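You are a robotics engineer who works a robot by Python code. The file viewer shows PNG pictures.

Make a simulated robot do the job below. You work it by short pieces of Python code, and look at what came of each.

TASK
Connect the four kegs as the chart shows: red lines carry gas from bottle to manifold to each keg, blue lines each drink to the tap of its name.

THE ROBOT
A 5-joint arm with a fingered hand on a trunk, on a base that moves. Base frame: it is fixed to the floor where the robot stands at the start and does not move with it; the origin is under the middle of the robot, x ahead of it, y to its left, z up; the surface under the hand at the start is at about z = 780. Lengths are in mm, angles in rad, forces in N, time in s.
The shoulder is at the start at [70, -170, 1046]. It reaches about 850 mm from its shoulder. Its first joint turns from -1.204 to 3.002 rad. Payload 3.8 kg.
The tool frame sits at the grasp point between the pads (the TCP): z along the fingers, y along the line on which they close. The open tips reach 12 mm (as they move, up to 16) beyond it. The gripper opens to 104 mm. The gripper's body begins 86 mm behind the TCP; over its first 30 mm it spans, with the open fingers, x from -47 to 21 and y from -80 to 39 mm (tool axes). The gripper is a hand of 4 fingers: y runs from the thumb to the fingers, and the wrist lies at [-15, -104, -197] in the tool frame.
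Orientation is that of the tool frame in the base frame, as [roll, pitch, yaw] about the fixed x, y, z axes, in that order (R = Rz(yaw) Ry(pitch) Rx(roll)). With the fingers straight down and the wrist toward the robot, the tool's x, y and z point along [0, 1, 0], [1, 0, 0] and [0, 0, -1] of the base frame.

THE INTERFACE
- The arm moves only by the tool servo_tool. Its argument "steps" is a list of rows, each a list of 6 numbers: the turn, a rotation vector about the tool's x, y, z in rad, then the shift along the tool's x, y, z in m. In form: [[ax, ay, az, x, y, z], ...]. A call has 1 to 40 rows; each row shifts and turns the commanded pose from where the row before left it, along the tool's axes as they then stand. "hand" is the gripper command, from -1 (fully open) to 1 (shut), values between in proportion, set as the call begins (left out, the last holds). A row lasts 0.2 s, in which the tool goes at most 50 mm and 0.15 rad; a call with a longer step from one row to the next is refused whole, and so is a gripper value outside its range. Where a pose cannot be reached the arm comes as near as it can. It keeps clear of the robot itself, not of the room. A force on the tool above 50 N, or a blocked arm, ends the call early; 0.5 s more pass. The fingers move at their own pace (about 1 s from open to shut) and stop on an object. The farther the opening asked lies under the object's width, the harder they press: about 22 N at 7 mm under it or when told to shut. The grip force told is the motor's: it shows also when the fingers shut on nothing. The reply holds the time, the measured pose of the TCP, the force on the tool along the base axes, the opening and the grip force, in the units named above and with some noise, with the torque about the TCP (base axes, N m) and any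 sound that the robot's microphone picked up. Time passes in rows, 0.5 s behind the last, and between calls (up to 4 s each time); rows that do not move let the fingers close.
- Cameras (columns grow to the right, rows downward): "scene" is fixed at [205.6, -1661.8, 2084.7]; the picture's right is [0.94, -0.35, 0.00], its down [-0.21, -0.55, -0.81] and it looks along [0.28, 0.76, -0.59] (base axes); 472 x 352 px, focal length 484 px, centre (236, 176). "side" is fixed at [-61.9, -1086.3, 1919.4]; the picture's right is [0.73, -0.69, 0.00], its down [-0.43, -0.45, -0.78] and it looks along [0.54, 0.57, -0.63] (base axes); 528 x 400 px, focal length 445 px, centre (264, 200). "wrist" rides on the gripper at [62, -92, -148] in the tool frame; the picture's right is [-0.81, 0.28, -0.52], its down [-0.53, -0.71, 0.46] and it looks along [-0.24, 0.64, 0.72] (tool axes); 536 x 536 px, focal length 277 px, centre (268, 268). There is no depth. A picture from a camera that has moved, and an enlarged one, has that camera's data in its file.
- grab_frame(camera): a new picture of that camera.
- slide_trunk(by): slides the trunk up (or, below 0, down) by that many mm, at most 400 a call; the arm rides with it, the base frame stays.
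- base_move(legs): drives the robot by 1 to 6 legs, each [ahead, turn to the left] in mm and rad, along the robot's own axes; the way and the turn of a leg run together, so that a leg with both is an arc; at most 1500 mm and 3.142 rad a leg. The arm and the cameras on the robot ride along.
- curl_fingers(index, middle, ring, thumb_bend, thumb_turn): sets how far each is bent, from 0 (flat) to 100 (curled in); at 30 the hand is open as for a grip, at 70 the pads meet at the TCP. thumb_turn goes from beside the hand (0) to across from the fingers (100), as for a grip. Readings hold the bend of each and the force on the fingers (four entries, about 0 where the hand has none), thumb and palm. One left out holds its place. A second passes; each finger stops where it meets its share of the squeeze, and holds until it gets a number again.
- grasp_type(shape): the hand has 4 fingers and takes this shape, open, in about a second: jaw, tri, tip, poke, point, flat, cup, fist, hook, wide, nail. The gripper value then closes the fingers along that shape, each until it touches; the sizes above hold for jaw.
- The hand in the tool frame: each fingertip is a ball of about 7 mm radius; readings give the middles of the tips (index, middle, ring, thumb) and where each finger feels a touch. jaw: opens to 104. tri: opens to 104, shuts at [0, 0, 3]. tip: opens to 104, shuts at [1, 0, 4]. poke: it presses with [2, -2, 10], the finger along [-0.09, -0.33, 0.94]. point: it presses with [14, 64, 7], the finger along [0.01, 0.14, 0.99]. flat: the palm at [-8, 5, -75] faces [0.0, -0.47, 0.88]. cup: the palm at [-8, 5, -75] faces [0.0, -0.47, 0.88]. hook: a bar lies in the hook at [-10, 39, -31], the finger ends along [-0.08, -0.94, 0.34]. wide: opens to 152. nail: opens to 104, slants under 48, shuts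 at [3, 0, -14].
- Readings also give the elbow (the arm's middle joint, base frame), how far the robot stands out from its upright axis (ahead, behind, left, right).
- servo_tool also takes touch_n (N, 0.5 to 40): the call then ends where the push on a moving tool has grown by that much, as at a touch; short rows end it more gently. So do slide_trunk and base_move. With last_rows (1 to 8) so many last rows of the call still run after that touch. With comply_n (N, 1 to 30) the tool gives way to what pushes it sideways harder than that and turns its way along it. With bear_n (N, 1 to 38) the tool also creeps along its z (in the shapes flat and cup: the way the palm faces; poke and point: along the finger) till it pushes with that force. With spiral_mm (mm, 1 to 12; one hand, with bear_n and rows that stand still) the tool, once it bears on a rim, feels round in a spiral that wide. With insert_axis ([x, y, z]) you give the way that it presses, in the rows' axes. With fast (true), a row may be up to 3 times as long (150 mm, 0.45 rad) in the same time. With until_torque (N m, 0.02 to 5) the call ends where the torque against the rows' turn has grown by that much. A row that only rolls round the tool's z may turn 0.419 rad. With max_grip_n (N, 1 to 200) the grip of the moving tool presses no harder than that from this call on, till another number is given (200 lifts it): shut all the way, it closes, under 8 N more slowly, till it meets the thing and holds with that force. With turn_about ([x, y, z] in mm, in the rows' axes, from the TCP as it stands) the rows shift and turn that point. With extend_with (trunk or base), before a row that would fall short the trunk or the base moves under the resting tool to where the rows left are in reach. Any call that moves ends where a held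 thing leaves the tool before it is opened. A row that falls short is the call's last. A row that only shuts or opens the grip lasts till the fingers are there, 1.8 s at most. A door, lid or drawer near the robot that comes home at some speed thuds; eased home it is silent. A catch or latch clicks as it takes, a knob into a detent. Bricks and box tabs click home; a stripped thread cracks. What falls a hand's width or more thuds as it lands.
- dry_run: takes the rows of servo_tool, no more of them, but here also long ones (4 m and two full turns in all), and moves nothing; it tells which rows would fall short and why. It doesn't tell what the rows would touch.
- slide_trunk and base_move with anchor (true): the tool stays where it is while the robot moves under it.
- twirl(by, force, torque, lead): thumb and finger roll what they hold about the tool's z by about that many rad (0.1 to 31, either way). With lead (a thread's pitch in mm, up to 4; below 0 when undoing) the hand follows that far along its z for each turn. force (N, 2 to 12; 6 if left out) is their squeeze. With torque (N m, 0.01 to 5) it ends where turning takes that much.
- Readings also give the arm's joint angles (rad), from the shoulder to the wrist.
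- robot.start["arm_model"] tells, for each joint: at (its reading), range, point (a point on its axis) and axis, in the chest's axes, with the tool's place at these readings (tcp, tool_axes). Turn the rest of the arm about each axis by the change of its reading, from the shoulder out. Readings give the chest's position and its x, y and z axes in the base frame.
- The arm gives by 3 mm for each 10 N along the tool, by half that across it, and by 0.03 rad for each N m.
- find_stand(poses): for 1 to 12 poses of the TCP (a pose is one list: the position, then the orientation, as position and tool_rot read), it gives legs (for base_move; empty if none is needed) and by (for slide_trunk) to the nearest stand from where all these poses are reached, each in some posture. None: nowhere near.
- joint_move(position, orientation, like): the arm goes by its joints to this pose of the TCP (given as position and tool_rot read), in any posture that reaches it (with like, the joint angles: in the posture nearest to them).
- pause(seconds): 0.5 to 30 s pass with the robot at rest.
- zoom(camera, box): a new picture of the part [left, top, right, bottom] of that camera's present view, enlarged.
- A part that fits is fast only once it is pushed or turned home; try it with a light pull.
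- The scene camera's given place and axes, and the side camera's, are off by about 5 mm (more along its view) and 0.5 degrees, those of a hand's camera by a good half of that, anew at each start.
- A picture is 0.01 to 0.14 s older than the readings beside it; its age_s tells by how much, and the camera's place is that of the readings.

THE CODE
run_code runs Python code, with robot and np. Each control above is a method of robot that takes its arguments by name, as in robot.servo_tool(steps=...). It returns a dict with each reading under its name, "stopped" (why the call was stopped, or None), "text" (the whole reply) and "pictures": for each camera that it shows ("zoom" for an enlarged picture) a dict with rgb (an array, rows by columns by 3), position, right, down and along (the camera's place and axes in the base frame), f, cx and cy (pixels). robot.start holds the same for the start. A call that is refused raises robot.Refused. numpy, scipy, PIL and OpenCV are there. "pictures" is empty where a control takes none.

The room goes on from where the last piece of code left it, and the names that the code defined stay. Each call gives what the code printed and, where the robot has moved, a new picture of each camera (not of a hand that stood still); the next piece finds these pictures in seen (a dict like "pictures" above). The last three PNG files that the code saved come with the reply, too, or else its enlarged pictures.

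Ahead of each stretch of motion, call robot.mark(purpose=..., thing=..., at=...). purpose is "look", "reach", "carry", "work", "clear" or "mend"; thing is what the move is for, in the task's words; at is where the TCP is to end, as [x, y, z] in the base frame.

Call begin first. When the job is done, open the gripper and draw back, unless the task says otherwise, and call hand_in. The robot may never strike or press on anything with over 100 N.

Request:
begin()

```text
The code runs in /workdir/runs/start0.
time_s: 0.0
position: [408.8, -642.4, 1156.8]
tool_rot: [-3.141, 0.001, 1.572]
ft_force: [0.3, 0.0, 0.1]
ft_torque: [-0.01, -0.01, 0.03]
grip_width: 103.6
gripper_force: 0.1
shape: jaw
bend: [30.0, 30.0, 30.0, 30.0, 97.0]
finger forces: [0.0, 0.0, 0.0, 0.1, 0.0, 0.0]
fingertips: [[6.2, 58.4, 3.7], [-10.7, 58.6, 3.6], [-28.2, 58.7, 0.3], [-0.2, -59.3, 1.9]]
joint angles: [2.217, 0.918, 0.0, 0.375, 0.0, -1.946, -0.918]
elbow: [215.1, -437.6, 1192.6]
trunk travel left (down, up): [-498.0, 442.0]
robot x, y, heading: [-2.5, -0.9, 0.002]
stands out: [484.0, 272.0, 309.0, 709.0]
chest position: [-0.3, -0.4, 1045.6]
chest axes: [[1.0, 0.0, 0.0], [0.0, 1.0, 0.0003], [0.0, -0.0003, 1.0]]
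at 0 s; pictures: scene, wrist, side
```

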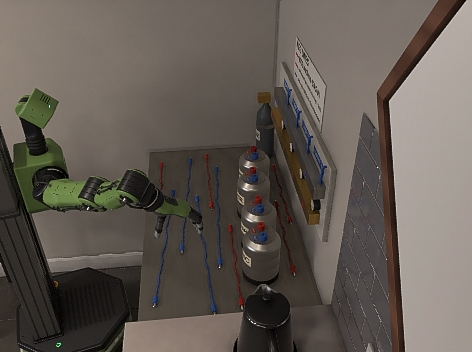

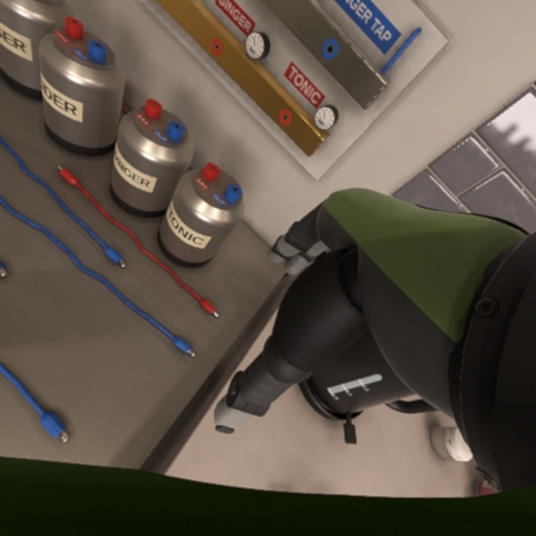

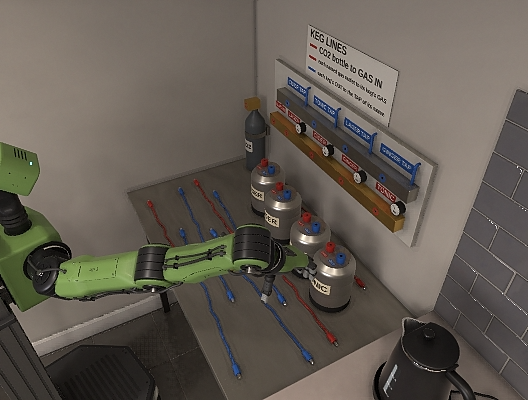

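```python
import json
print(robot.start.keys())
print(robot.start['arm_model'])
print(robot.start['text'])
from PIL import Image
def save(p,name,scale=1):
    im=Image.fromarray(p['rgb'])
    if scale!=1: im=im.resize((int(im.width*scale),int(im.height*scale)),Image.LANCZOS)
    im.save(name)
z=robot.zoom(camera='side',box=[290,15,410,135]); p=z['pictures']['zoom']; print(p['rgb'].shape,{k:v for k,v in p.items() if k!='rgb'}); save(p,'a.png')
z=robot.zoom(camera='side',box=[235,60,355,180]); p=z['pictures']['zoom']; save(p,'b.png')
z=robot.zoom(camera='side',box=[320,125,440,245]); p=z['pictures']['zoom']; save(p,'c.png')
```

```text
dict_keys(['stopped', 'text', 'time_s', 'position', 'tool_rot', 'ft_force', 'ft_torque', 'grip_width', 'gripper_force', 'shape', 'bend', 'finger forces', 'fingertips', 'joint angles', 'elbow', 'trunk travel left (down, up)', 'robot x, y, heading', 'stands out', 'chest position', 'chest axes', 'pictures', 'arm_model'])
{'at': [2.21657, 0.91874, 0.0, 0.3749, 0.0, -1.94569, -0.91874], 'range': [[-1.15192, 2.96706], [-0.40143, 2.56563], [0.0, 0.0], [0.03491, 2.51327], [0.0, 0.0], [-2.00713, 2.00713], [-3.00197, 3.00197]], 'point': [[70.0, -100.1, 0.1], [70.0, -169.3, 0.1], [119.3, -250.2, 37.3], [216.7, -439.1, 147.9], [259.5, -514.8, 187.2], [303.9, -657.3, 309.1], [337.0, -657.3, 265.2]], 'axis': [[0.0, -1.0, 0.0003], [0.6018, -0.0002, -0.7987], [0.0, 0.0, 0.0], [-0.6348, -0.607, -0.4781], [0.0, 0.0, 0.0], [-0.6348, -0.607, -0.4781], [0.6018, -0.0002, -0.7987]], 'slides': [False, False, False, False, False, False, False], 'tcp': [408.3, -642.4, 111.8], 'tool_axes': [[0.0, 1.0, -0.0003], [1.0, 0.0, 0.0], [0.0, -0.0003, -1.0]]}
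time_s: 0.0
position: [408.8, -642.4, 1156.8]
tool_rot: [-3.141, 0.001, 1.572]
ft_force: [0.3, 0.0, 0.1]
ft_torque: [-0.01, -0.01, 0.03]
grip_width: 103.6
gripper_force: 0.1
shape: jaw
bend: [30.0, 30.0, 30.0, 30.0, 97.0]
finger forces: [0.0, 0.0, 0.0, 0.1, 0.0, 0.0]
fingertips: [[6.2, 58.4, 3.7], [-10.7, 58.6, 3.6], [-28.2, 58.7, 0.3], [-0.2, -59.3, 1.9]]
joint angles: [2.217, 0.918, 0.0, 0.375, 0.0, -1.946, -0.918]
elbow: [215.1, -437.6, 1192.6]
trunk travel left (down, up): [-498.0, 442.0]
robot x, y, heading: [-2.5, -0.9, 0.002]
stands out: [484.0, 272.0, 309.0, 709.0]
chest position: [-0.3, -0.4, 1045.6]
chest axes: [[1.0, 0.0, 0.0], [0.0, 1.0, 0.0003], [0.0, -0.0003, 1.0]]
(400, 528, 3) {'position': array([  -61.9, -1086.3,  1919.4]), 'right': array([ 0.7273, -0.6863,  0.    ]), 'down': array([-0.4292, -0.4549, -0.7803]), 'along': array([ 0.5355,  0.5675, -0.6254]), 'f': 1483.3, 'cx': -22.7, 'cy': 616.7, 'age_s': 0.097}
at 0 s; pictures: a.png, b.png, c.png
```

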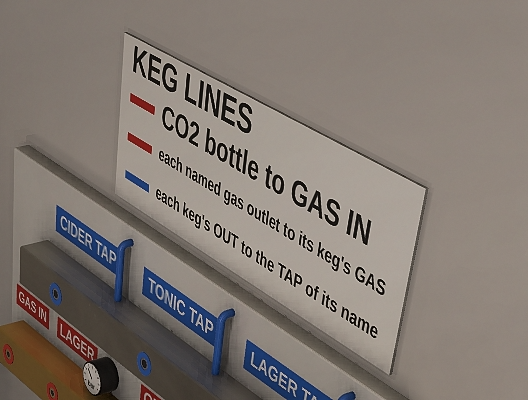

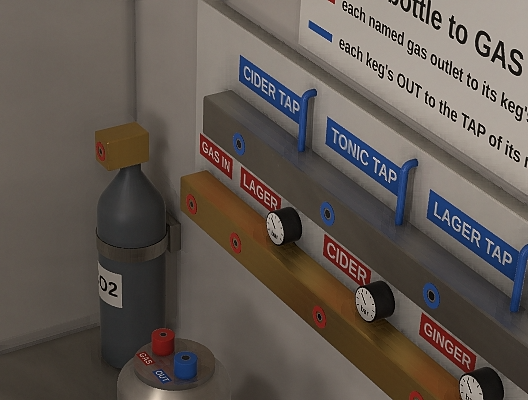

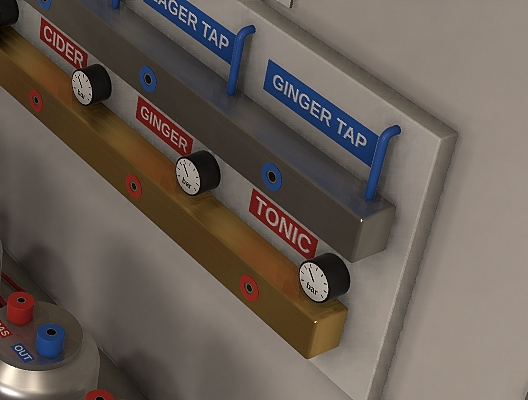

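```python
def zoom(cam,box,name=None):
    z=robot.zoom(camera=cam,box=box); p=z['pictures']['zoom']
    if name: save(p,name)
    return p
def mosaic(cam,box,nx,ny,name):
    # enlarged mosaic of box
    l,t,r,b=box; w=(r-l)/nx; h=(b-t)/ny
    rows=[]
    for j in range(ny):
        row=[]
        for i in range(nx):
            p=zoom(cam,[l+i*w,t+j*h,l+(i+1)*w,t+(j+1)*h]); row.append(p['rgb'])
        rows.append(np.hstack(row))
    im=np.vstack(rows); Image.fromarray(im).save(name); print(im.shape, p['f'],p['cx'],p['cy'])
    return im
m1=mosaic('side',[120,150,384,400],2,2,'a.png')
m2=mosaic('scene',[130,130,366,330],2,2,'b.png')
save(robot.start['pictures']['wrist'],'c.png',2)
```

```text
(800, 1056, 3) 1423.9 91.2 -240.0
(704, 944, 3) 1702.1 -13.9 -190.1
at 0 s; pictures: a.png, b.png, c.png
```

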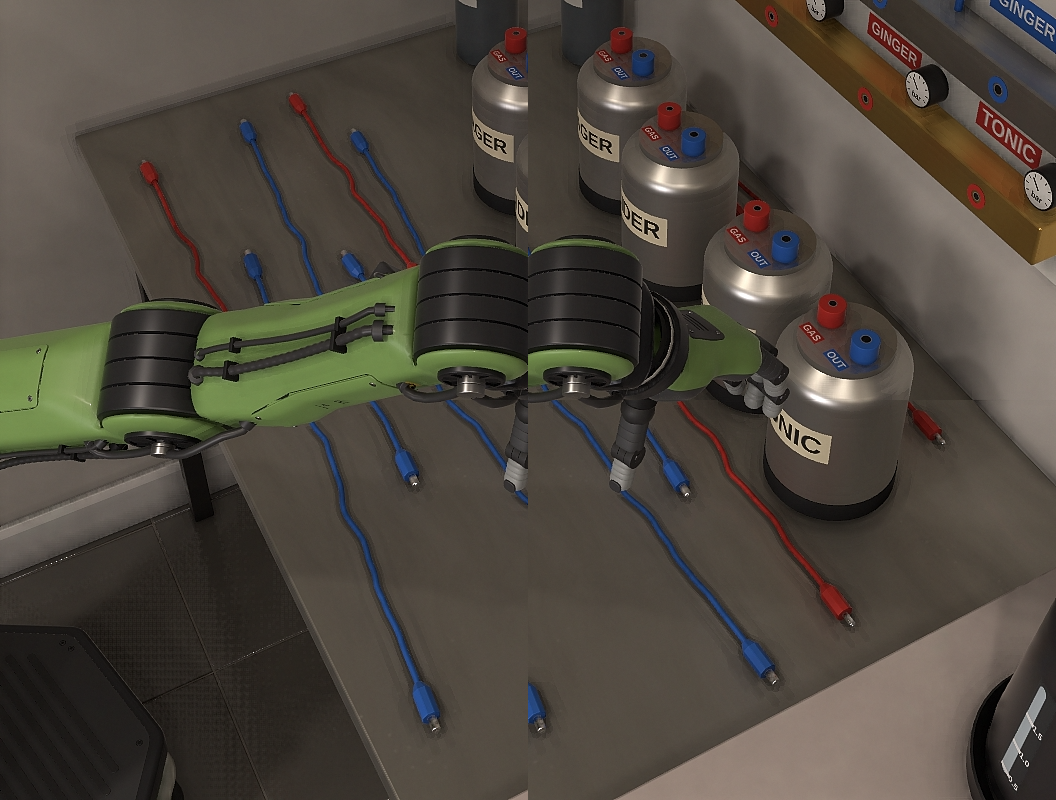

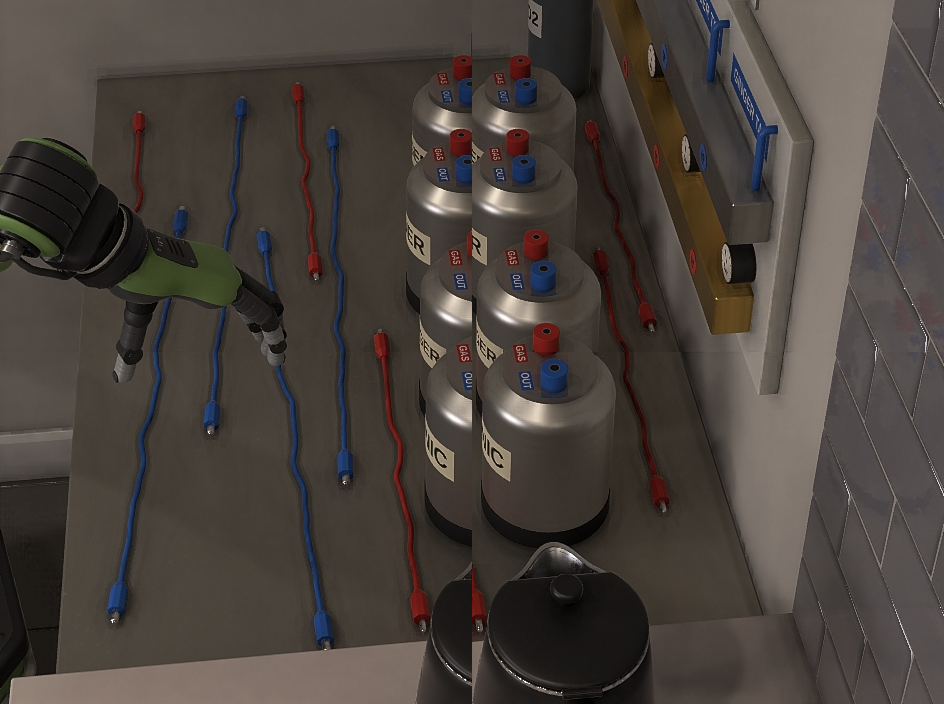

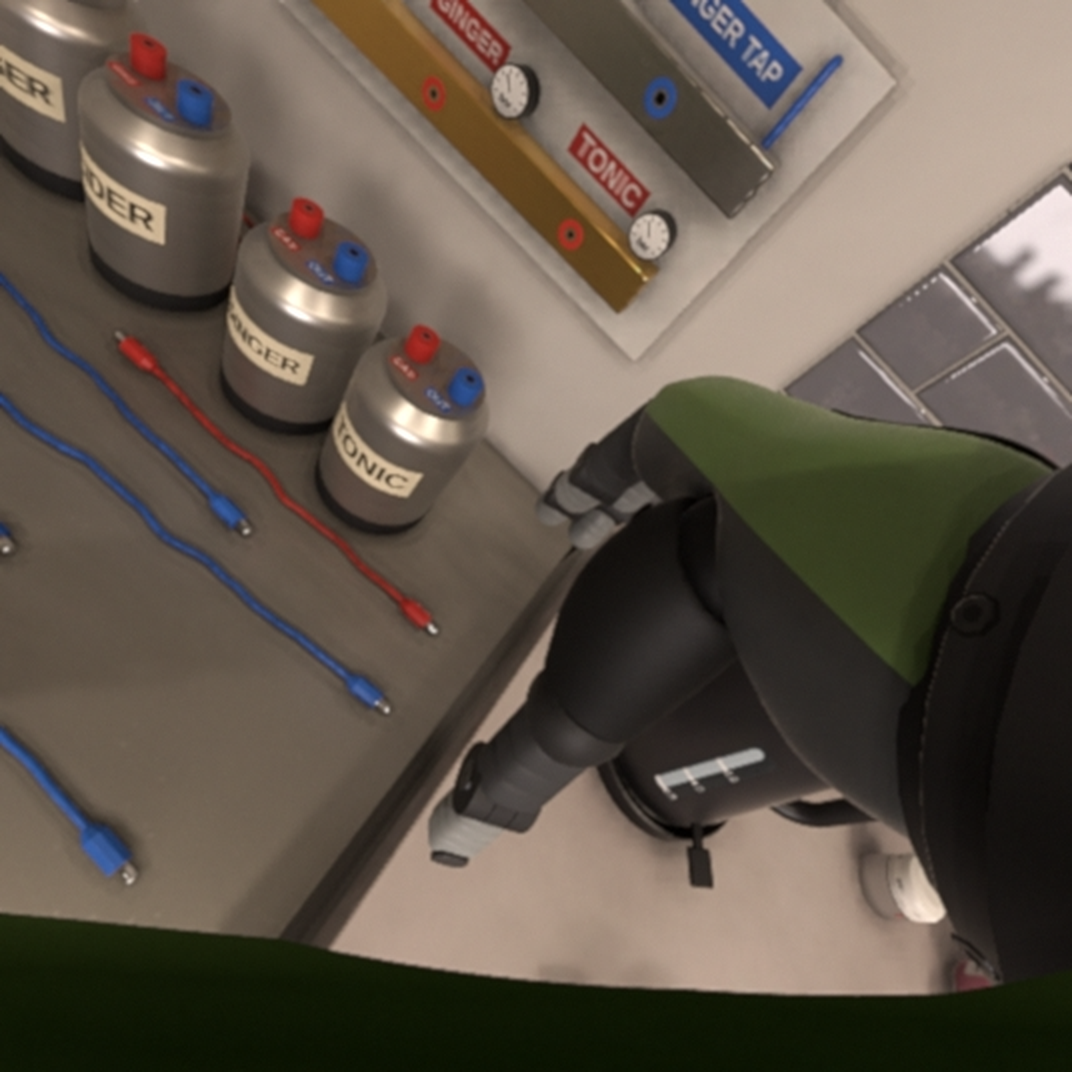

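```python
p1=zoom('wrist',[15,395,95,475],'a.png')
p2=zoom('side',[285,320,351,370],'b.png')
p3=zoom('side',[300,230,366,280],'c.png')
print({k:v for k,v in p1.items() if k!='rgb'})
for c in ['scene','side','wrist']:
    print({k:v for k,v in robot.start['pictures'][c].items() if k!='rgb'})
```

```text
{'position': array([ 314.6, -580.2, 1306.1]), 'right': array([ 0.2757, -0.8102,  0.5172]), 'down': array([-0.7135, -0.5331, -0.4547]), 'along': array([ 0.6441, -0.2436, -0.7251]), 'f': 1856.2, 'cx': 1695.1, 'cy': -850.9, 'age_s': 0.11}
{'position': array([  205.6, -1661.8,  2084.7]), 'right': array([ 0.9365, -0.3508,  0.    ]), 'down': array([-0.2054, -0.5482, -0.8107]), 'along': array([ 0.2844,  0.7592, -0.5854]), 'f': 483.6, 'cx': 236.0, 'cy': 176.0, 'age_s': 0.115}
{'position': array([  -61.9, -1086.3,  1919.4]), 'right': array([ 0.7273, -0.6863,  0.    ]), 'down': array([-0.4292, -0.4549, -0.7803]), 'along': array([ 0.5355,  0.5675, -0.6254]), 'f': 445.0, 'cx': 264.0, 'cy': 200.0, 'age_s': 0.097}
{'position': array([ 314.6, -580.2, 1306.1]), 'right': array([ 0.2757, -0.8102,  0.5172]), 'down': array([-0.7135, -0.5331, -0.4547]), 'along': array([ 0.6441, -0.2436, -0.7251]), 'f': 277.0, 'cx': 268.0, 'cy': 268.0, 'age_s': 0.11}
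at 0 s; pictures: a.png, b.png, c.png
```

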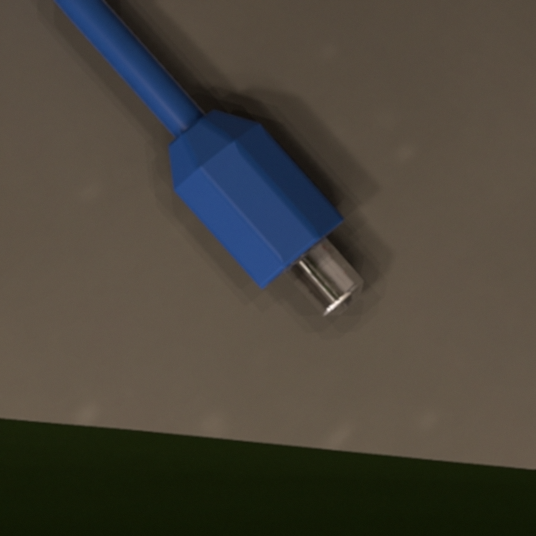

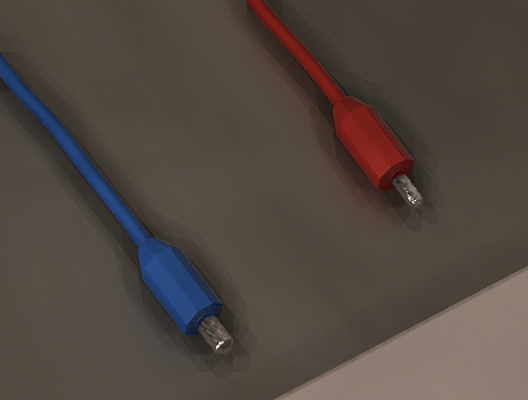

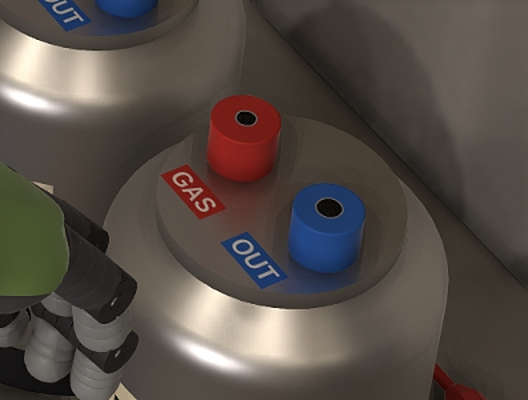

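```python
import cv2, time
from scipy.spatial.transform import Rotation as Rot
from scipy.optimize import least_squares
SZ={'scene':(472,352),'side':(528,400),'wrist':(536,536)}
def hires(cam,box,s):
    """sharp picture of box at scale s, tiled from zooms; returns picture dict"""
    W,H=SZ[cam]; l,t,r,b=box
    tw,th=W/s,H/s
    nx=int(np.ceil((r-l)/tw-1e-6)); ny=int(np.ceil((b-t)/th-1e-6))
    out=np.zeros((int(round((b-t)*s)),int(round((r-l)*s)),3),np.uint8)
    f0=robot.start['pictures'][cam]['f']; cx0=W/2; cy0=H/2
    F=f0*s; CX=(cx0-l)*s; CY=(cy0-t)*s
    for j in range(ny):
        for i in range(nx):
            x0=min(l+i*tw,W-tw); y0=min(t+j*th,H-th)
            p=zoom(cam,[x0,y0,x0+tw,y0+th])
            k=F/p['f']
            M=np.array([[k,0,CX-k*p['cx']+0.5*k-0.5],[0,k,CY-k*p['cy']+0.5*k-0.5]])
            w=cv2.warpAffine(p['rgb'],M,(out.shape[1],out.shape[0]),flags=cv2.INTER_LINEAR,borderMode=cv2.BORDER_REPLICATE)
            m=cv2.warpAffine(np.ones(p['rgb'].shape[:2],np.uint8),M,(out.shape[1],out.shape[0]),flags=cv2.INTER_NEAREST)
            out[m>0]=w[m>0]
    d=dict(p); d.update(rgb=out,f=F,cx=CX,cy=CY); return d
t0=time.time()
Hside=hires('side',[88,0,440,400],6)
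print(time.time()-t0)
Hscene=hires('scene',[130,70,366,330],6)
Hw0=hires('wrist',[0,0,446,446],6)
print(time.time()-t0)
save(Hside,'a.png',0.5); save(Hscene,'b.png',0.8); save(Hw0,'c.png',0.4)
print(robot.pause.__doc__)
```

```text
20.96203088760376
58.049405574798584
None
at 0 s; pictures: a.png, b.png, c.png
```

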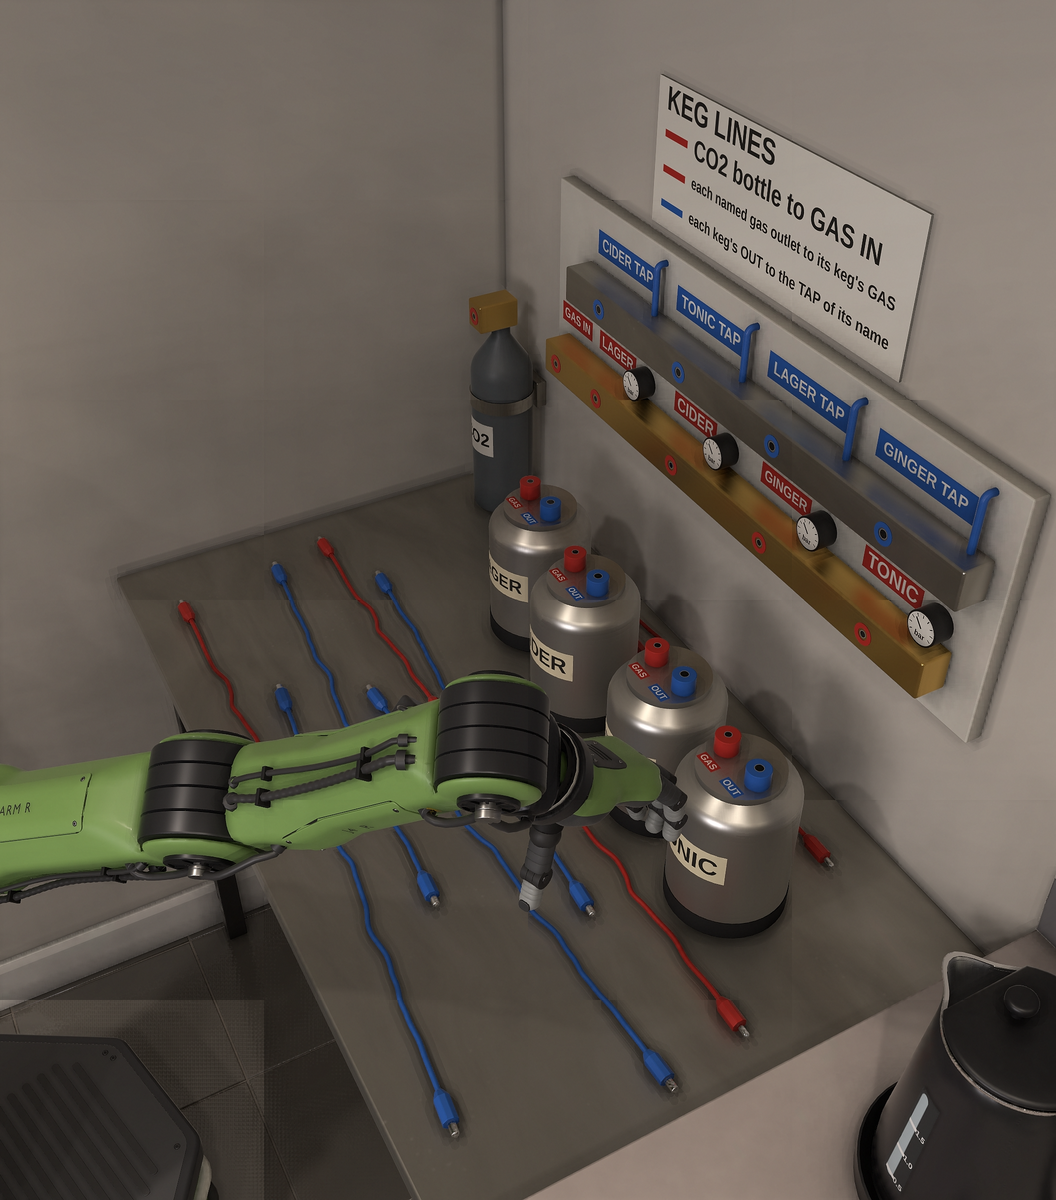

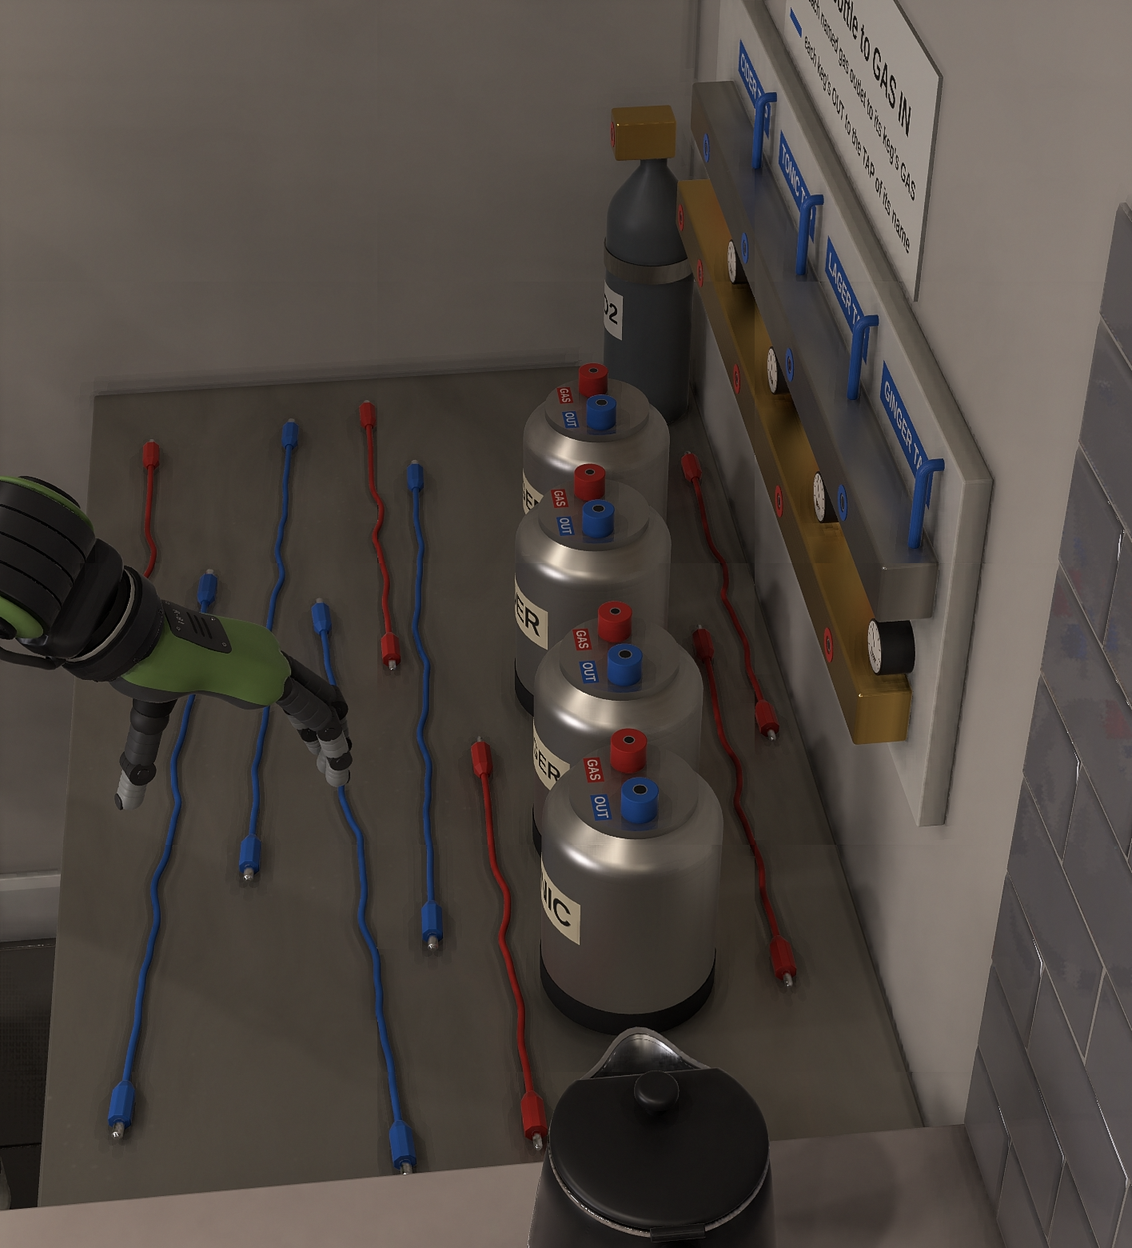

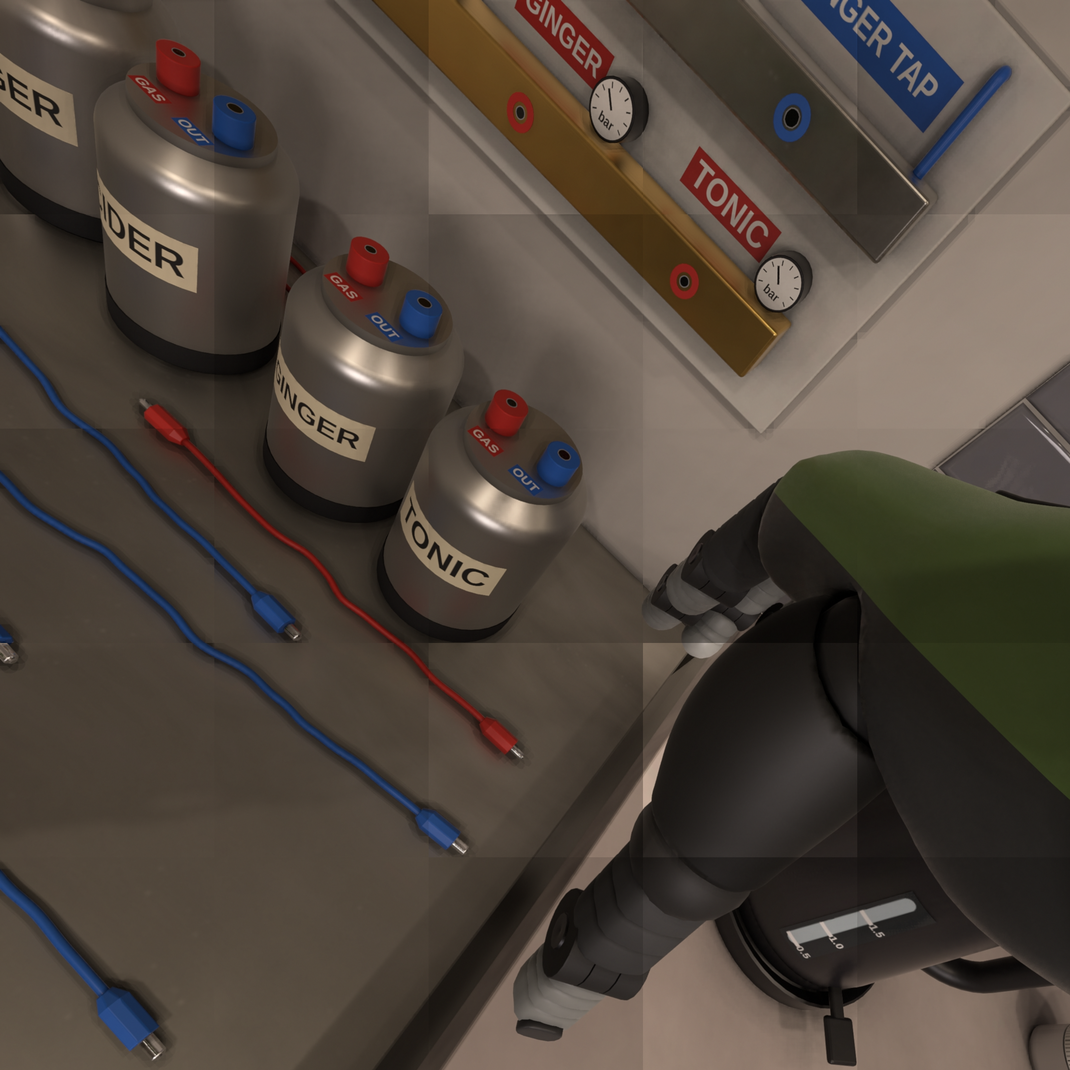

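```python
def ray(p,u,v):
    d=p['along']+p['right']*(u-p['cx'])/p['f']+p['down']*(v-p['cy'])/p['f']; return np.array(p['position'],float),d/np.linalg.norm(d)
def proj(p,X):
    d=np.asarray(X,float)-p['position']; z=d@p['along']
    return np.stack([p['cx']+p['f']*(d@p['right'])/z,p['cy']+p['f']*(d@p['down'])/z],-1)
def onplane(p,u,v,ax,val):
    o,d=ray(p,u,v); return o+d*(val-o[ax])/d[ax]
def tri(obs):
    A=np.zeros((3,3));b=np.zeros(3)
    for p,u,v in obs:
        o,d=ray(p,u,v); M=np.eye(3)-np.outer(d,d); A+=M; b+=M@o
    X=np.linalg.solve(A,b)
    return X,[np.linalg.norm(np.cross(X-ray(p,u,v)[0],ray(p,u,v)[1])) for p,u,v in obs]
def darkc(p,u,v,r=9):
    u=int(u);v=int(v)
    a=p['rgb'][v-r:v+r+1,u-r:u+r+1].astype(float).max(2)
    a=cv2.GaussianBlur(a,(0,0),0.8)
    lo=a.min(); hi=np.percentile(a,75)
    m=(a<lo+0.4*(hi-lo)).astype(np.uint8)
    n,lab=cv2.connectedComponents(m); j,i=np.unravel_index(a.argmin(),a.shape)
    ys,xs=np.nonzero(lab==lab[j,i])
    return u-r+xs.mean()+0.5,v-r+ys.mean()+0.5
S_side=dict(CO2=(474,316),GASIN=(556,363),gL=(596,398),gC=(671,465),gG=(758,542),gT=(863,634),tC=(599,309),tT=(679,372),tL=(772,446),tG=(883,534),
 kLg=(530,480),kLo=(551,502),kCg=(575,552),kCo=(598,576),kGg=(657,645),kGo=(685,674),kTg=(728,734),kTo=(761,768))
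S_scene=dict(CO2=(613,135),GASIN=(681,217),gL=(699,273),gC=(737,378),gG=(779,500),gT=(828,645),tC=(706,149),tT=(745,248),tL=(790,365),tG=(842,503),
 kLg=(593,370),kLo=(601,402),kCg=(590,472),kCo=(598,508),kGg=(615,610),kGo=(625,654),kTg=(628,740),kTo=(640,790))
S_w=dict(gG=(520,113),gT=(684,281),tG=(792,117),kCg=(177,52),kCo=(233,108),kGg=(370,249),kGo=(424,303),kTg=(511,402),kTo=(564,455))
OBS={}
for k in S_side:
    o=[('side',Hside,*darkc(Hside,S_side[k][0]*2,S_side[k][1]*2,10))]
    if k[0]=='k': o.append(('scene',Hscene,*darkc(Hscene,S_scene[k][0]/.8,S_scene[k][1]/.8,8)))
    else: o.append(('scene',Hscene,S_scene[k][0]/.8,S_scene[k][1]/.8))
    if k in S_w: o.append(('w0',Hw0,*darkc(Hw0,S_w[k][0]/.4,S_w[k][1]/.4,22)))
    OBS[k]=o
    X,e=tri([x[1:] for x in o]); print(k,X.round(1),np.round(e,1))
```

```text
CO2 [ 972.5  111.6 1119.3] [4. 4.]
GASIN [ 974.1  -39.  1110. ] [3.2 3.2]
gL [ 949.4 -131.9 1109.5] [3.4 3.4]
gC [ 912.9 -285.2 1104.7] [2.9 2.9]
gG [ 889.9 -420.8 1081.9] [8.9 5.  4.7]
gT [ 847.  -585.5 1081.7] [7.6 5.1 3.6]
tC [ 949.5 -131.7 1224.8] [3.5 3.5]
tT [ 911.5 -286.3 1222. ] [3. 3.]
tL [ 872.7 -442.7 1218.8] [2.8 2.8]
tG [ 846.3 -585.7 1202.2] [7.4 5.3 3.9]
kLg [ 867.7 -105.3 1016. ] [3.9 3.9]
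kLo [ 855.5 -153.3 1015.3] [3.8 3.8]
kCg [ 823.6 -214.5  990.2] [10.1  4.5  6.4]
kCo [ 811.3 -263.9  989.5] [9.8 4.7 6. ]
kGg [ 773.2 -390.9  988.2] [8.8 4.8 4.8]
kGo [ 760.4 -441.   987.9] [8.4 4.8 4.4]
kTg [ 725.5 -530.4  987.7] [7.6 4.6 3.7]
kTo [ 712.4 -581.1  987.6] [7.3 4.4 3.5]
at 0 s; pictures: none, as the robot has not moved
```

```python
def blobs(p,col,minA=150,k=13):
    a=p['rgb'].astype(float); R,G,B=a[...,0],a[...,1],a[...,2]
    m=((R>1.9*G)&(R>1.9*B)&(R>35)) if col=='r' else ((B>1.5*R)&(B>1.15*G)&(B>35))
    m=m.astype(np.uint8)
    mo=cv2.morphologyEx(m,cv2.MORPH_OPEN,cv2.getStructuringElement(cv2.MORPH_ELLIPSE,(k,k)))
    n,lab,st,c=cv2.connectedComponentsWithStats(mo)
    return m,[(c[i]+0.5,st[i,4]) for i in range(1,n) if st[i,4]>minA]
def nearblob(p,col,u,v,k):
    m,bl=blobs(p,col,k=k); c=min(bl,key=lambda b:np.hypot(b[0][0]-u,b[0][1]-v)); return c[0]
# plug names: line+end (L = far/left end, R = near/right end)
P_scene=dict(R1L=(151,455),B1L=(208,586),B1R=(121,1103),B2L=(290,434),B2R=(250,855),B3L=(321,616),B3R=(402,1143),R2L=(367,415),R2R=(390,648),B4L=(415,476),B4R=(432,920),R3L=(481,757),R3R=(533,1114),R4L=(703,642),R4R=(783,958),R5L=(690,467),R5R=(766,717))
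P_side=dict(R1L=(186,613),B1L=(283,699),B1R=(446,1110),B2L=(279,574),B2R=(427,886),B3L=(377,699),B3R=(658,1068),R2L=(325,548),B4L=(383,582),B4R=(581,896),R3R=(732,1015),R4R=(818,850))
P_w=dict(B1R=(126,1017),B3R=(437,828),B4R=(272,611),R3L=(164,423),R3R=(497,735))
for k in P_scene:
    col=k[0].lower()
    o=[('scene',Hscene,*nearblob(Hscene,col,P_scene[k][0]/.8,P_scene[k][1]/.8,15))]
    if k in P_side: o.append(('side',Hside,*nearblob(Hside,col,P_side[k][0]*2,P_side[k][1]*2,19)))
    if k in P_w: o.append(('w0',Hw0,*nearblob(Hw0,col,P_w[k][0]/.4,P_w[k][1]/.4,43 if k!='B1R' else 70)))
    OBS[k]=o
def adj(p,d):
    R=Rot.from_rotvec(d[3:]).as_matrix(); q=dict(p)
    q['position']=p['position']+d[:3]
    for a in ('right','down','along'): q[a]=R@p[a]
    return q
cams=['side','scene','w0']; keys=list(OBS)
X0=[]
for k in keys:
    if len(OBS[k])>1: X0.append(tri([x[1:] for x in OBS[k]])[0])
    else: X0.append(onplane(*OBS[k][0][1:],2,790))
X0=np.array(X0)
def res(x):
    D=x[:18].reshape(3,6); zs=x[18:22]; X=x[22:].reshape(-1,3); r=[]
    for k,Xk in zip(keys,X):
        for c,p,u,v in OBS[k]:
            s=1.0 if k[0] in 'k' else 2.0
            r+=list((proj(adj(p,D[cams.index(c)]),Xk)-[u,v])/s)
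        if k[0]=='k': r.append((Xk[2]-zs[0])/0.3)
        elif k[0]=='g' or k=='GASIN': r.append((Xk[2]-zs[1])/0.3)
        elif k[0]=='t': r.append((Xk[2]-zs[2])/0.3)
        elif k[0] in 'RB': r.append((Xk[2]-zs[3])/1.0)
    for i,c in enumerate(cams):
        r+=list(D[i,:3]/(6 if i<2 else 3)); r+=list(D[i,3:]/(0.009 if i<2 else 0.007))
    r.append((zs[3]-789)/5)
    return np.array(r)
sol=least_squares(res,np.r_[np.zeros(18),990,1080,1200,790,X0.ravel()],x_scale=np.r_[np.tile([1,1,1,.001,.001,.001],3),np.ones(4+X0.size)])
D=sol.x[:18].reshape(3,6); print(D.round(4),sol.x[18:22],sol.cost)
PT={k:v for k,v in zip(keys,sol.x[22:].reshape(-1,3))}
w=np.array([PT[k] for k in ['GASIN','gL','gC','gG','gT']]); dv=np.linalg.svd(w[:,:2]-w[:,:2].mean(0))[2][0]; dv*=np.sign(dv[1])
ang=np.arctan2(-dv[0],dv[1]); print('angle',ang,np.degrees(ang))
RB=Rot.from_euler('z',ang).as_matrix()
for k in keys: print(k,PT[k].round(1),(RB.T@PT[k]).round(1))
```

```text
[[-2.8282e+00  1.4949e+00  3.0080e-01 -4.0000e-04  3.4000e-03  7.5000e-03]
 [ 3.2060e-01  2.8263e+00  4.0204e+00  1.5000e-03  4.8000e-03 -3.0000e-03]
 [ 6.2690e-01 -1.0803e+00 -1.3632e+00  2.4000e-03 -3.4000e-03 -1.0000e-04]] [ 991.36985823 1083.76375996 1203.14228857  789.78609625] 3.474582580247541
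angle -0.25493914469990103 -14.60693702397932
CO2 [ 995.1  164.6 1090.4] [ 921.4  410.3 1090.4]
GASIN [ 993.9    4.6 1083.8] [ 960.7  255.1 1083.8]
gL [ 968.1  -92.  1083.8] [ 960.   155.2 1083.8]
gC [ 926.4 -255.4 1083.8] [ 960.9  -13.5 1083.8]
gG [ 883.4 -419.2 1083.7] [ 960.6 -182.9 1083.7]
gT [ 840.5 -583.  1083.8] [ 960.4 -352.2 1083.8]
tC [ 968.   -92.7 1203.1] [ 960.1  154.4 1203.1]
tT [ 926.2 -255.7 1203.1] [ 960.7  -13.9 1203.1]
tL [ 883.5 -419.5 1203.1] [ 960.7 -183.2 1203.1]
tG [ 840.7 -582.9 1203.1] [ 960.5 -352.  1203.1]
kLg [881.1 -68.7 991.4] [869.9 155.7 991.4]
kLo [ 868.  -118.9  991.4] [870.  103.8 991.4]
kCg [ 818.9 -212.   991.4] [845.9   1.4 991.4]
kCo [ 805.9 -262.   991.4] [845.9 -50.3 991.4]
kGg [ 766.6 -389.8  991.4] [ 840.1 -183.9  991.4]
kGo [ 753.6 -440.   991.4] [ 840.1 -235.7  991.4]
kTg [ 718.7 -528.9  991.4] [ 828.8 -330.5  991.4]
kTo [ 705.6 -579.1  991.3] [ 828.9 -382.4  991.3]
R1L [537.4 235.5 789.8] [460.6 363.4 789.8]
B1L [534.2   6.1 789.8] [515.4 140.6 789.8]
B1R [ 327.5 -547.   789.7] [ 454.9 -446.7  789.7]
B2L [675.7 220.6 789.8] [598.2 383.9 789.8]
B2R [ 479.4 -337.1  789.8] [ 548.9 -205.3  789.8]
B3L [619.  -72.6 789.8] [617.3  85.8 789.8]
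B3R [ 500.6 -651.2  790. ] [ 648.6 -504.   790. ]
R2L [759.1 226.3 789.8] [677.5 410.4 789.8]
R2R [ 664.1 -132.8  789.8] [676.2  39.  789.8]
B4L [768.8 106.1 789.8] [717.2 296.5 789.8]
B4R [ 589.7 -457.7  789.8] [ 686.1 -294.1  789.8]
R3L [ 688.5 -300.9  789.8] [ 742.1 -117.6  789.8]
R3R [ 594.9 -660.1  789.5] [ 742.2 -488.7  789.5]
R4L [ 926.1 -223.9  789.8] [952.6  16.8 789.8]
R4R [ 823.9 -588.2  789.7] [ 945.6 -361.4  789.7]
R5L [1027.1   26.2  789.8] [987.3 284.4 789.8]
R5R [ 933.4 -334.7  789.8] [987.6 -88.5 789.8]
at 0 s; pictures: none, as the robot has not moved
```

```python
Fscene=hires('scene',[0,0,472,352],3)
Fside=hires('side',[0,0,528,400],3)
def gam(p,name,scale=1,g=0.6,box=None):
    a=(255*(p['rgb']/255.)**g).astype(np.uint8)
    if box: a=a[box[1]:box[3],box[0]:box[2]]
    save(dict(rgb=a),name,scale)
gam(Fscene,'a.png'); gam(Fside,'b.png')
```

```text
at 0 s; pictures: a.png, b.png
```

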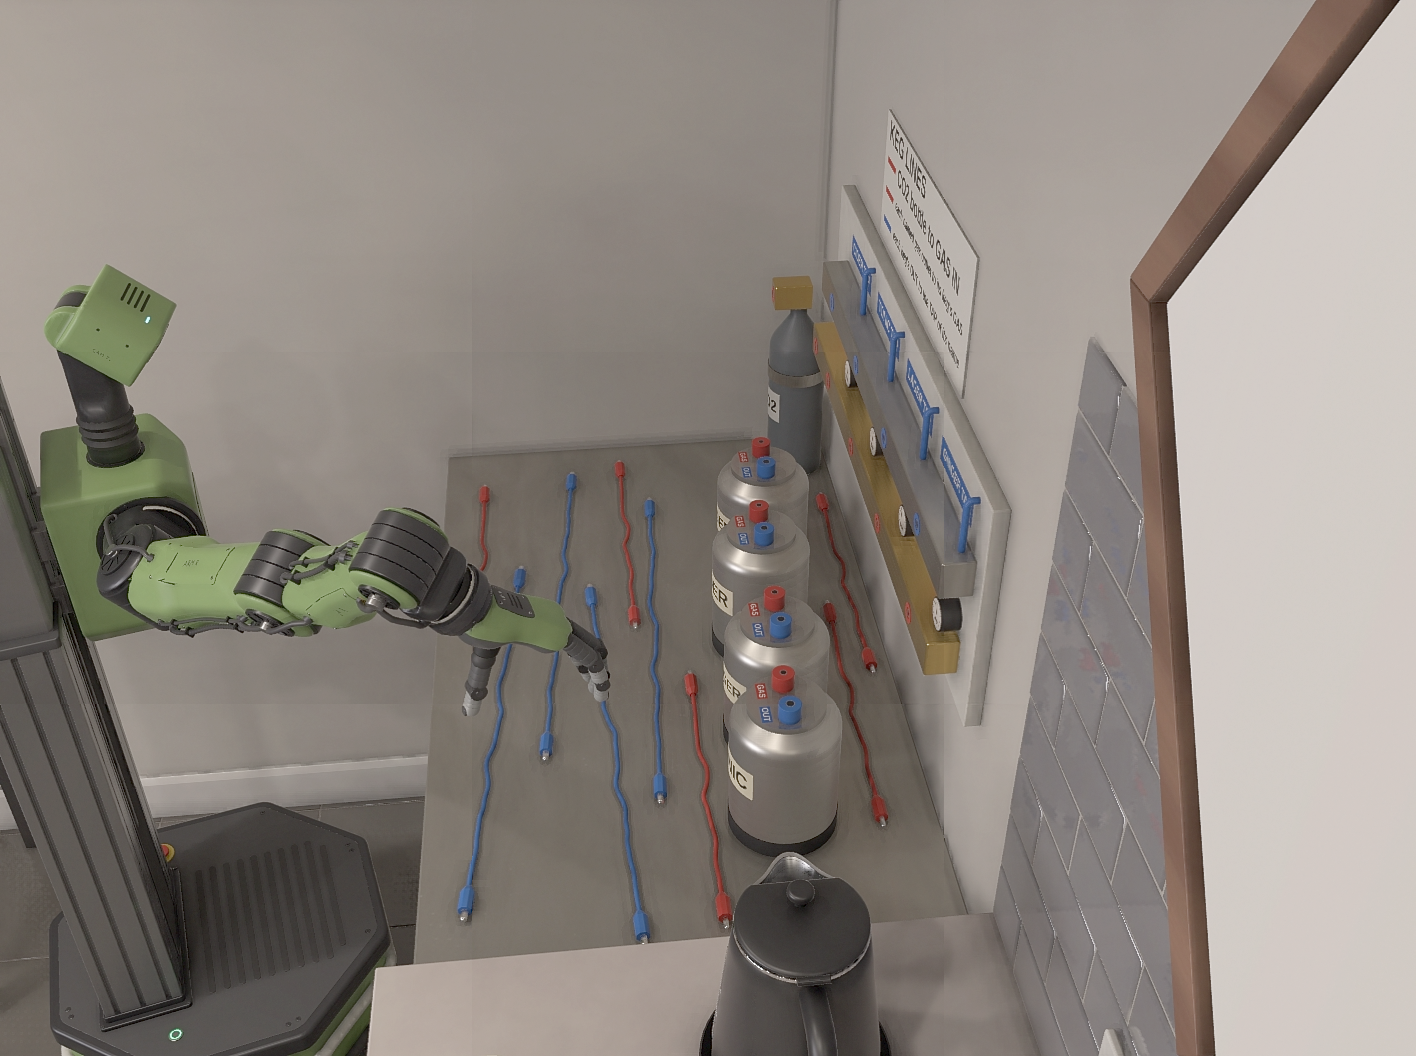

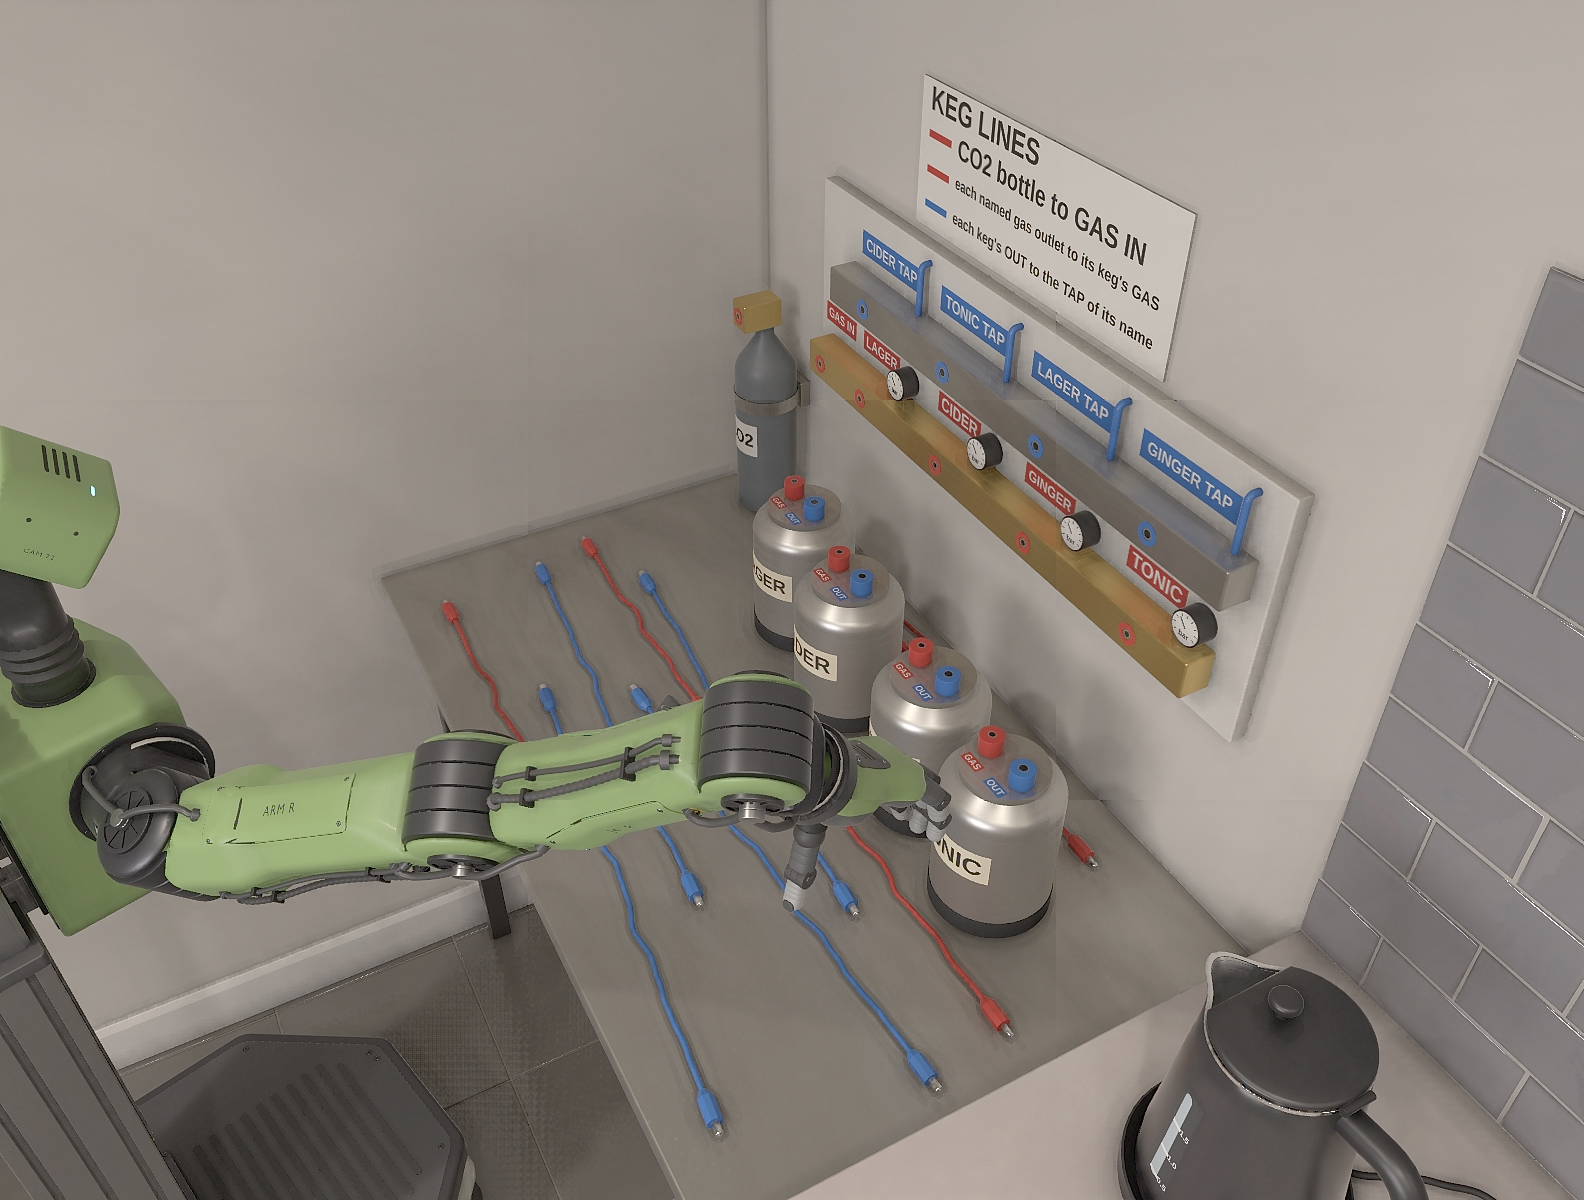

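```python
Dside,Dscene=D[0].copy(),D[1].copy()
Fs=adj(Fside,Dside); Fc=adj(Fscene,Dscene)
def B(X): return (RB.T@np.asarray(X,float).T).T
def W(X): return (RB@np.asarray(X,float).T).T
def toB(p):
    q=dict(p)
    for a in ('position','right','down','along'): q[a]=RB.T@np.asarray(p[a],float)
    return q
Fs=toB(Fs);Fc=toB(Fc); Wb=toB(adj(Hw0,D[2]))
def T2(n,c,s): 
    X,e=tri([(Fc,*c),(Fs,*s)]); print(n,X.round(0),np.round(e,1))
def P(n,p,uv,ax,val): print(n,onplane(p,*uv,ax,val).round(0))
P('table FL',Fc,(449,458),2,780);P('table FL',Fs,(382,577),2,780);P('table front',Fc,(414,962),2,780);P('table front',Fs,(692,1198),2,780)
P('table back',Fc,(965,912),2,780);P('table back',Fs,(1250,952),2,780);P('table left',Fs,(735,473),2,780)
T2('counter back corner',(995,912),(1302,931))
for z in (880,900,920): P('counter front',Fc,(376,968),2,z);P('counter edge',Fs,(790,1198),2,z)
T2('board top right',(1010,510),(1314,494)); T2('board top right front',(993,512),(1300,499));T2('board bot right front',(966,725),(1232,741));T2('board top left front',(844,186),(828,179))
T2('gas bar R top front',(925,644),(1189,665));T2('gas bar R bot front',(923,673),(1182,698));T2('gas bar R top back',(959,642),(1214,652));T2('gas bar L top front',(815,324),(811,339))
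T2('tap bar R top front',(946,563),(1231,573));T2('tap bar R bot front',(942,597),(1223,611));T2('tap bar L top front',(823,263),(831,267))
T2('gauge T face',(937,613),(1187,627));T2('gauge G face',(902,520),(1074,532));T2('gauge C',(873,441),(979,453));T2('gauge L',(848,374),(898,385))
T2('tap pipe top',(966,502),(1252,494));T2('tap pipe bot',(961,551),(1236,554))
T2('kettle knob',(801,890),(1285,998));T2('kettle spout',(790,855),(1212,956))
T2('bottle block top front right',(775,281),(745,307));T2('bottle block top back right',(812,279),(781,298)); T2('bottle block bot front right',(776,310),(746,334))
P('leg',Fs,(502,937),2,0);P('wall skirting',Fs,(300,1008),2,0);P('wall skirting',Fc,(300,806),2,0)
T2('base corner',(263,803),(243,1035));T2('base corner',(363,836),(388,1040));T2('base corner',(390,935),(464,1140))
T2('head',(148,320),(93,490))
P('keg T bottom',Fc,(728,812),2,780);P('keg T bottom',Fc,(837,812),2,780);P('keg T bottom',Fc,(783,855),2,780)
P('bottle',Fc,(769,360),1,410);P('bottle',Fc,(820,360),1,410)
P('chest bot front',Fc,(145,630),1,-100);P('chest bot back',Fc,(92,640),1,-100); P('chest top front',Fc,(190,470),1,-110)
print(Fs['position'],Fc['position'])
```

```text
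table FL [399. 493. 780.]
table FL [402. 497. 780.]
table front [ 399. -519.  780.]
table front [ 407. -512.  780.]
table back [1013. -519.  780.]
table back [1019. -549.  780.]
table left [950. 497. 780.]
counter back corner [1016. -596.  872.] [0.8 0.8]
counter front [ 378. -601.  880.]
counter edge [ 459. -598.  880.]
counter front [ 382. -617.  900.]
counter edge [ 454. -607.  900.]
counter front [ 386. -633.  920.]
counter edge [ 449. -616.  920.]
board top right [1016. -470. 1300.] [0.2 0.2]
board top right front [ 999. -471. 1300.] [0.8 0.8]
board bot right front [1001. -471. 1024.] [0.3 0.3]
board top left front [1001.  312. 1299.] [0.4 0.4]
gas bar R top front [ 958. -437. 1111.] [0. 0.]
gas bar R bot front [ 959. -437. 1071.] [0.6 0.6]
gas bar R top back [ 997. -429. 1104.] [0.4 0.4]
gas bar L top front [ 964.  285. 1104.] [0.6 0.6]
tap bar R top front [ 966. -449. 1224.] [1.2 1.2]
tap bar R bot front [ 965. -452. 1184.] [0.8 0.8]
tap bar L top front [ 962.  232. 1225.] [0.6 0.6]
gauge T face [ 976. -409. 1129.] [0.1 0.1]
gauge G face [ 975. -242. 1130.] [0.4 0.4]
gauge C [ 975.  -74. 1130.] [0.1 0.1]
gauge L [ 975.   93. 1129.] [0.6 0.6]
tap pipe top [ 983. -437. 1289.] [1. 1.]
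tap pipe bot [ 985. -434. 1227.] [0.5 0.5]
kettle knob [ 780. -740. 1109.] [0.3 0.3]
kettle spout [ 781. -672. 1076.] [0.2 0.2]
bottle block top front right [ 919.  385. 1120.] [3.9 3.9]
bottle block top back right [ 976.  390. 1118.] [4. 4.]
bottle block bot front right [ 923.  391. 1073.] [0.3 0.3]
leg [447. 449.   0.]
wall skirting [105. 471.   0.]
wall skirting [ 27. 493.   0.]
base corner [ 37. 255. 260.] [1.8 1.8]
base corner [217. 137. 281.] [1.3 1.3]
base corner [266. -24. 225.] [0.4 0.4]
head [ 138.  -18. 1318.] [0.5 0.5]
keg T bottom [ 765. -339.  780.]
keg T bottom [ 896. -353.  780.]
keg T bottom [ 821. -413.  780.]
bottle [917. 410. 977.]
bottle [998. 410. 972.]
chest bot front [  64. -100.  934.]
chest bot back [  -3. -100.  924.]
chest top front [ 170. -110. 1171.]
[  210.9370945  -1066.06628475  1919.70076705] [  617.63581103 -1553.42305488  2088.72042388]
at 0 s; pictures: none, as the robot has not moved
```

```python
h1=hires('scene',[100,150,220,250],9); h2=hires('side',[200,210,330,320],8)
gam(h1,'a.png');gam(h2,'b.png')
h3=hires('wrist',[190,160,536,500],3); gam(h3,'c.png')
```

```text
at 0 s; pictures: a.png, b.png, c.png
```

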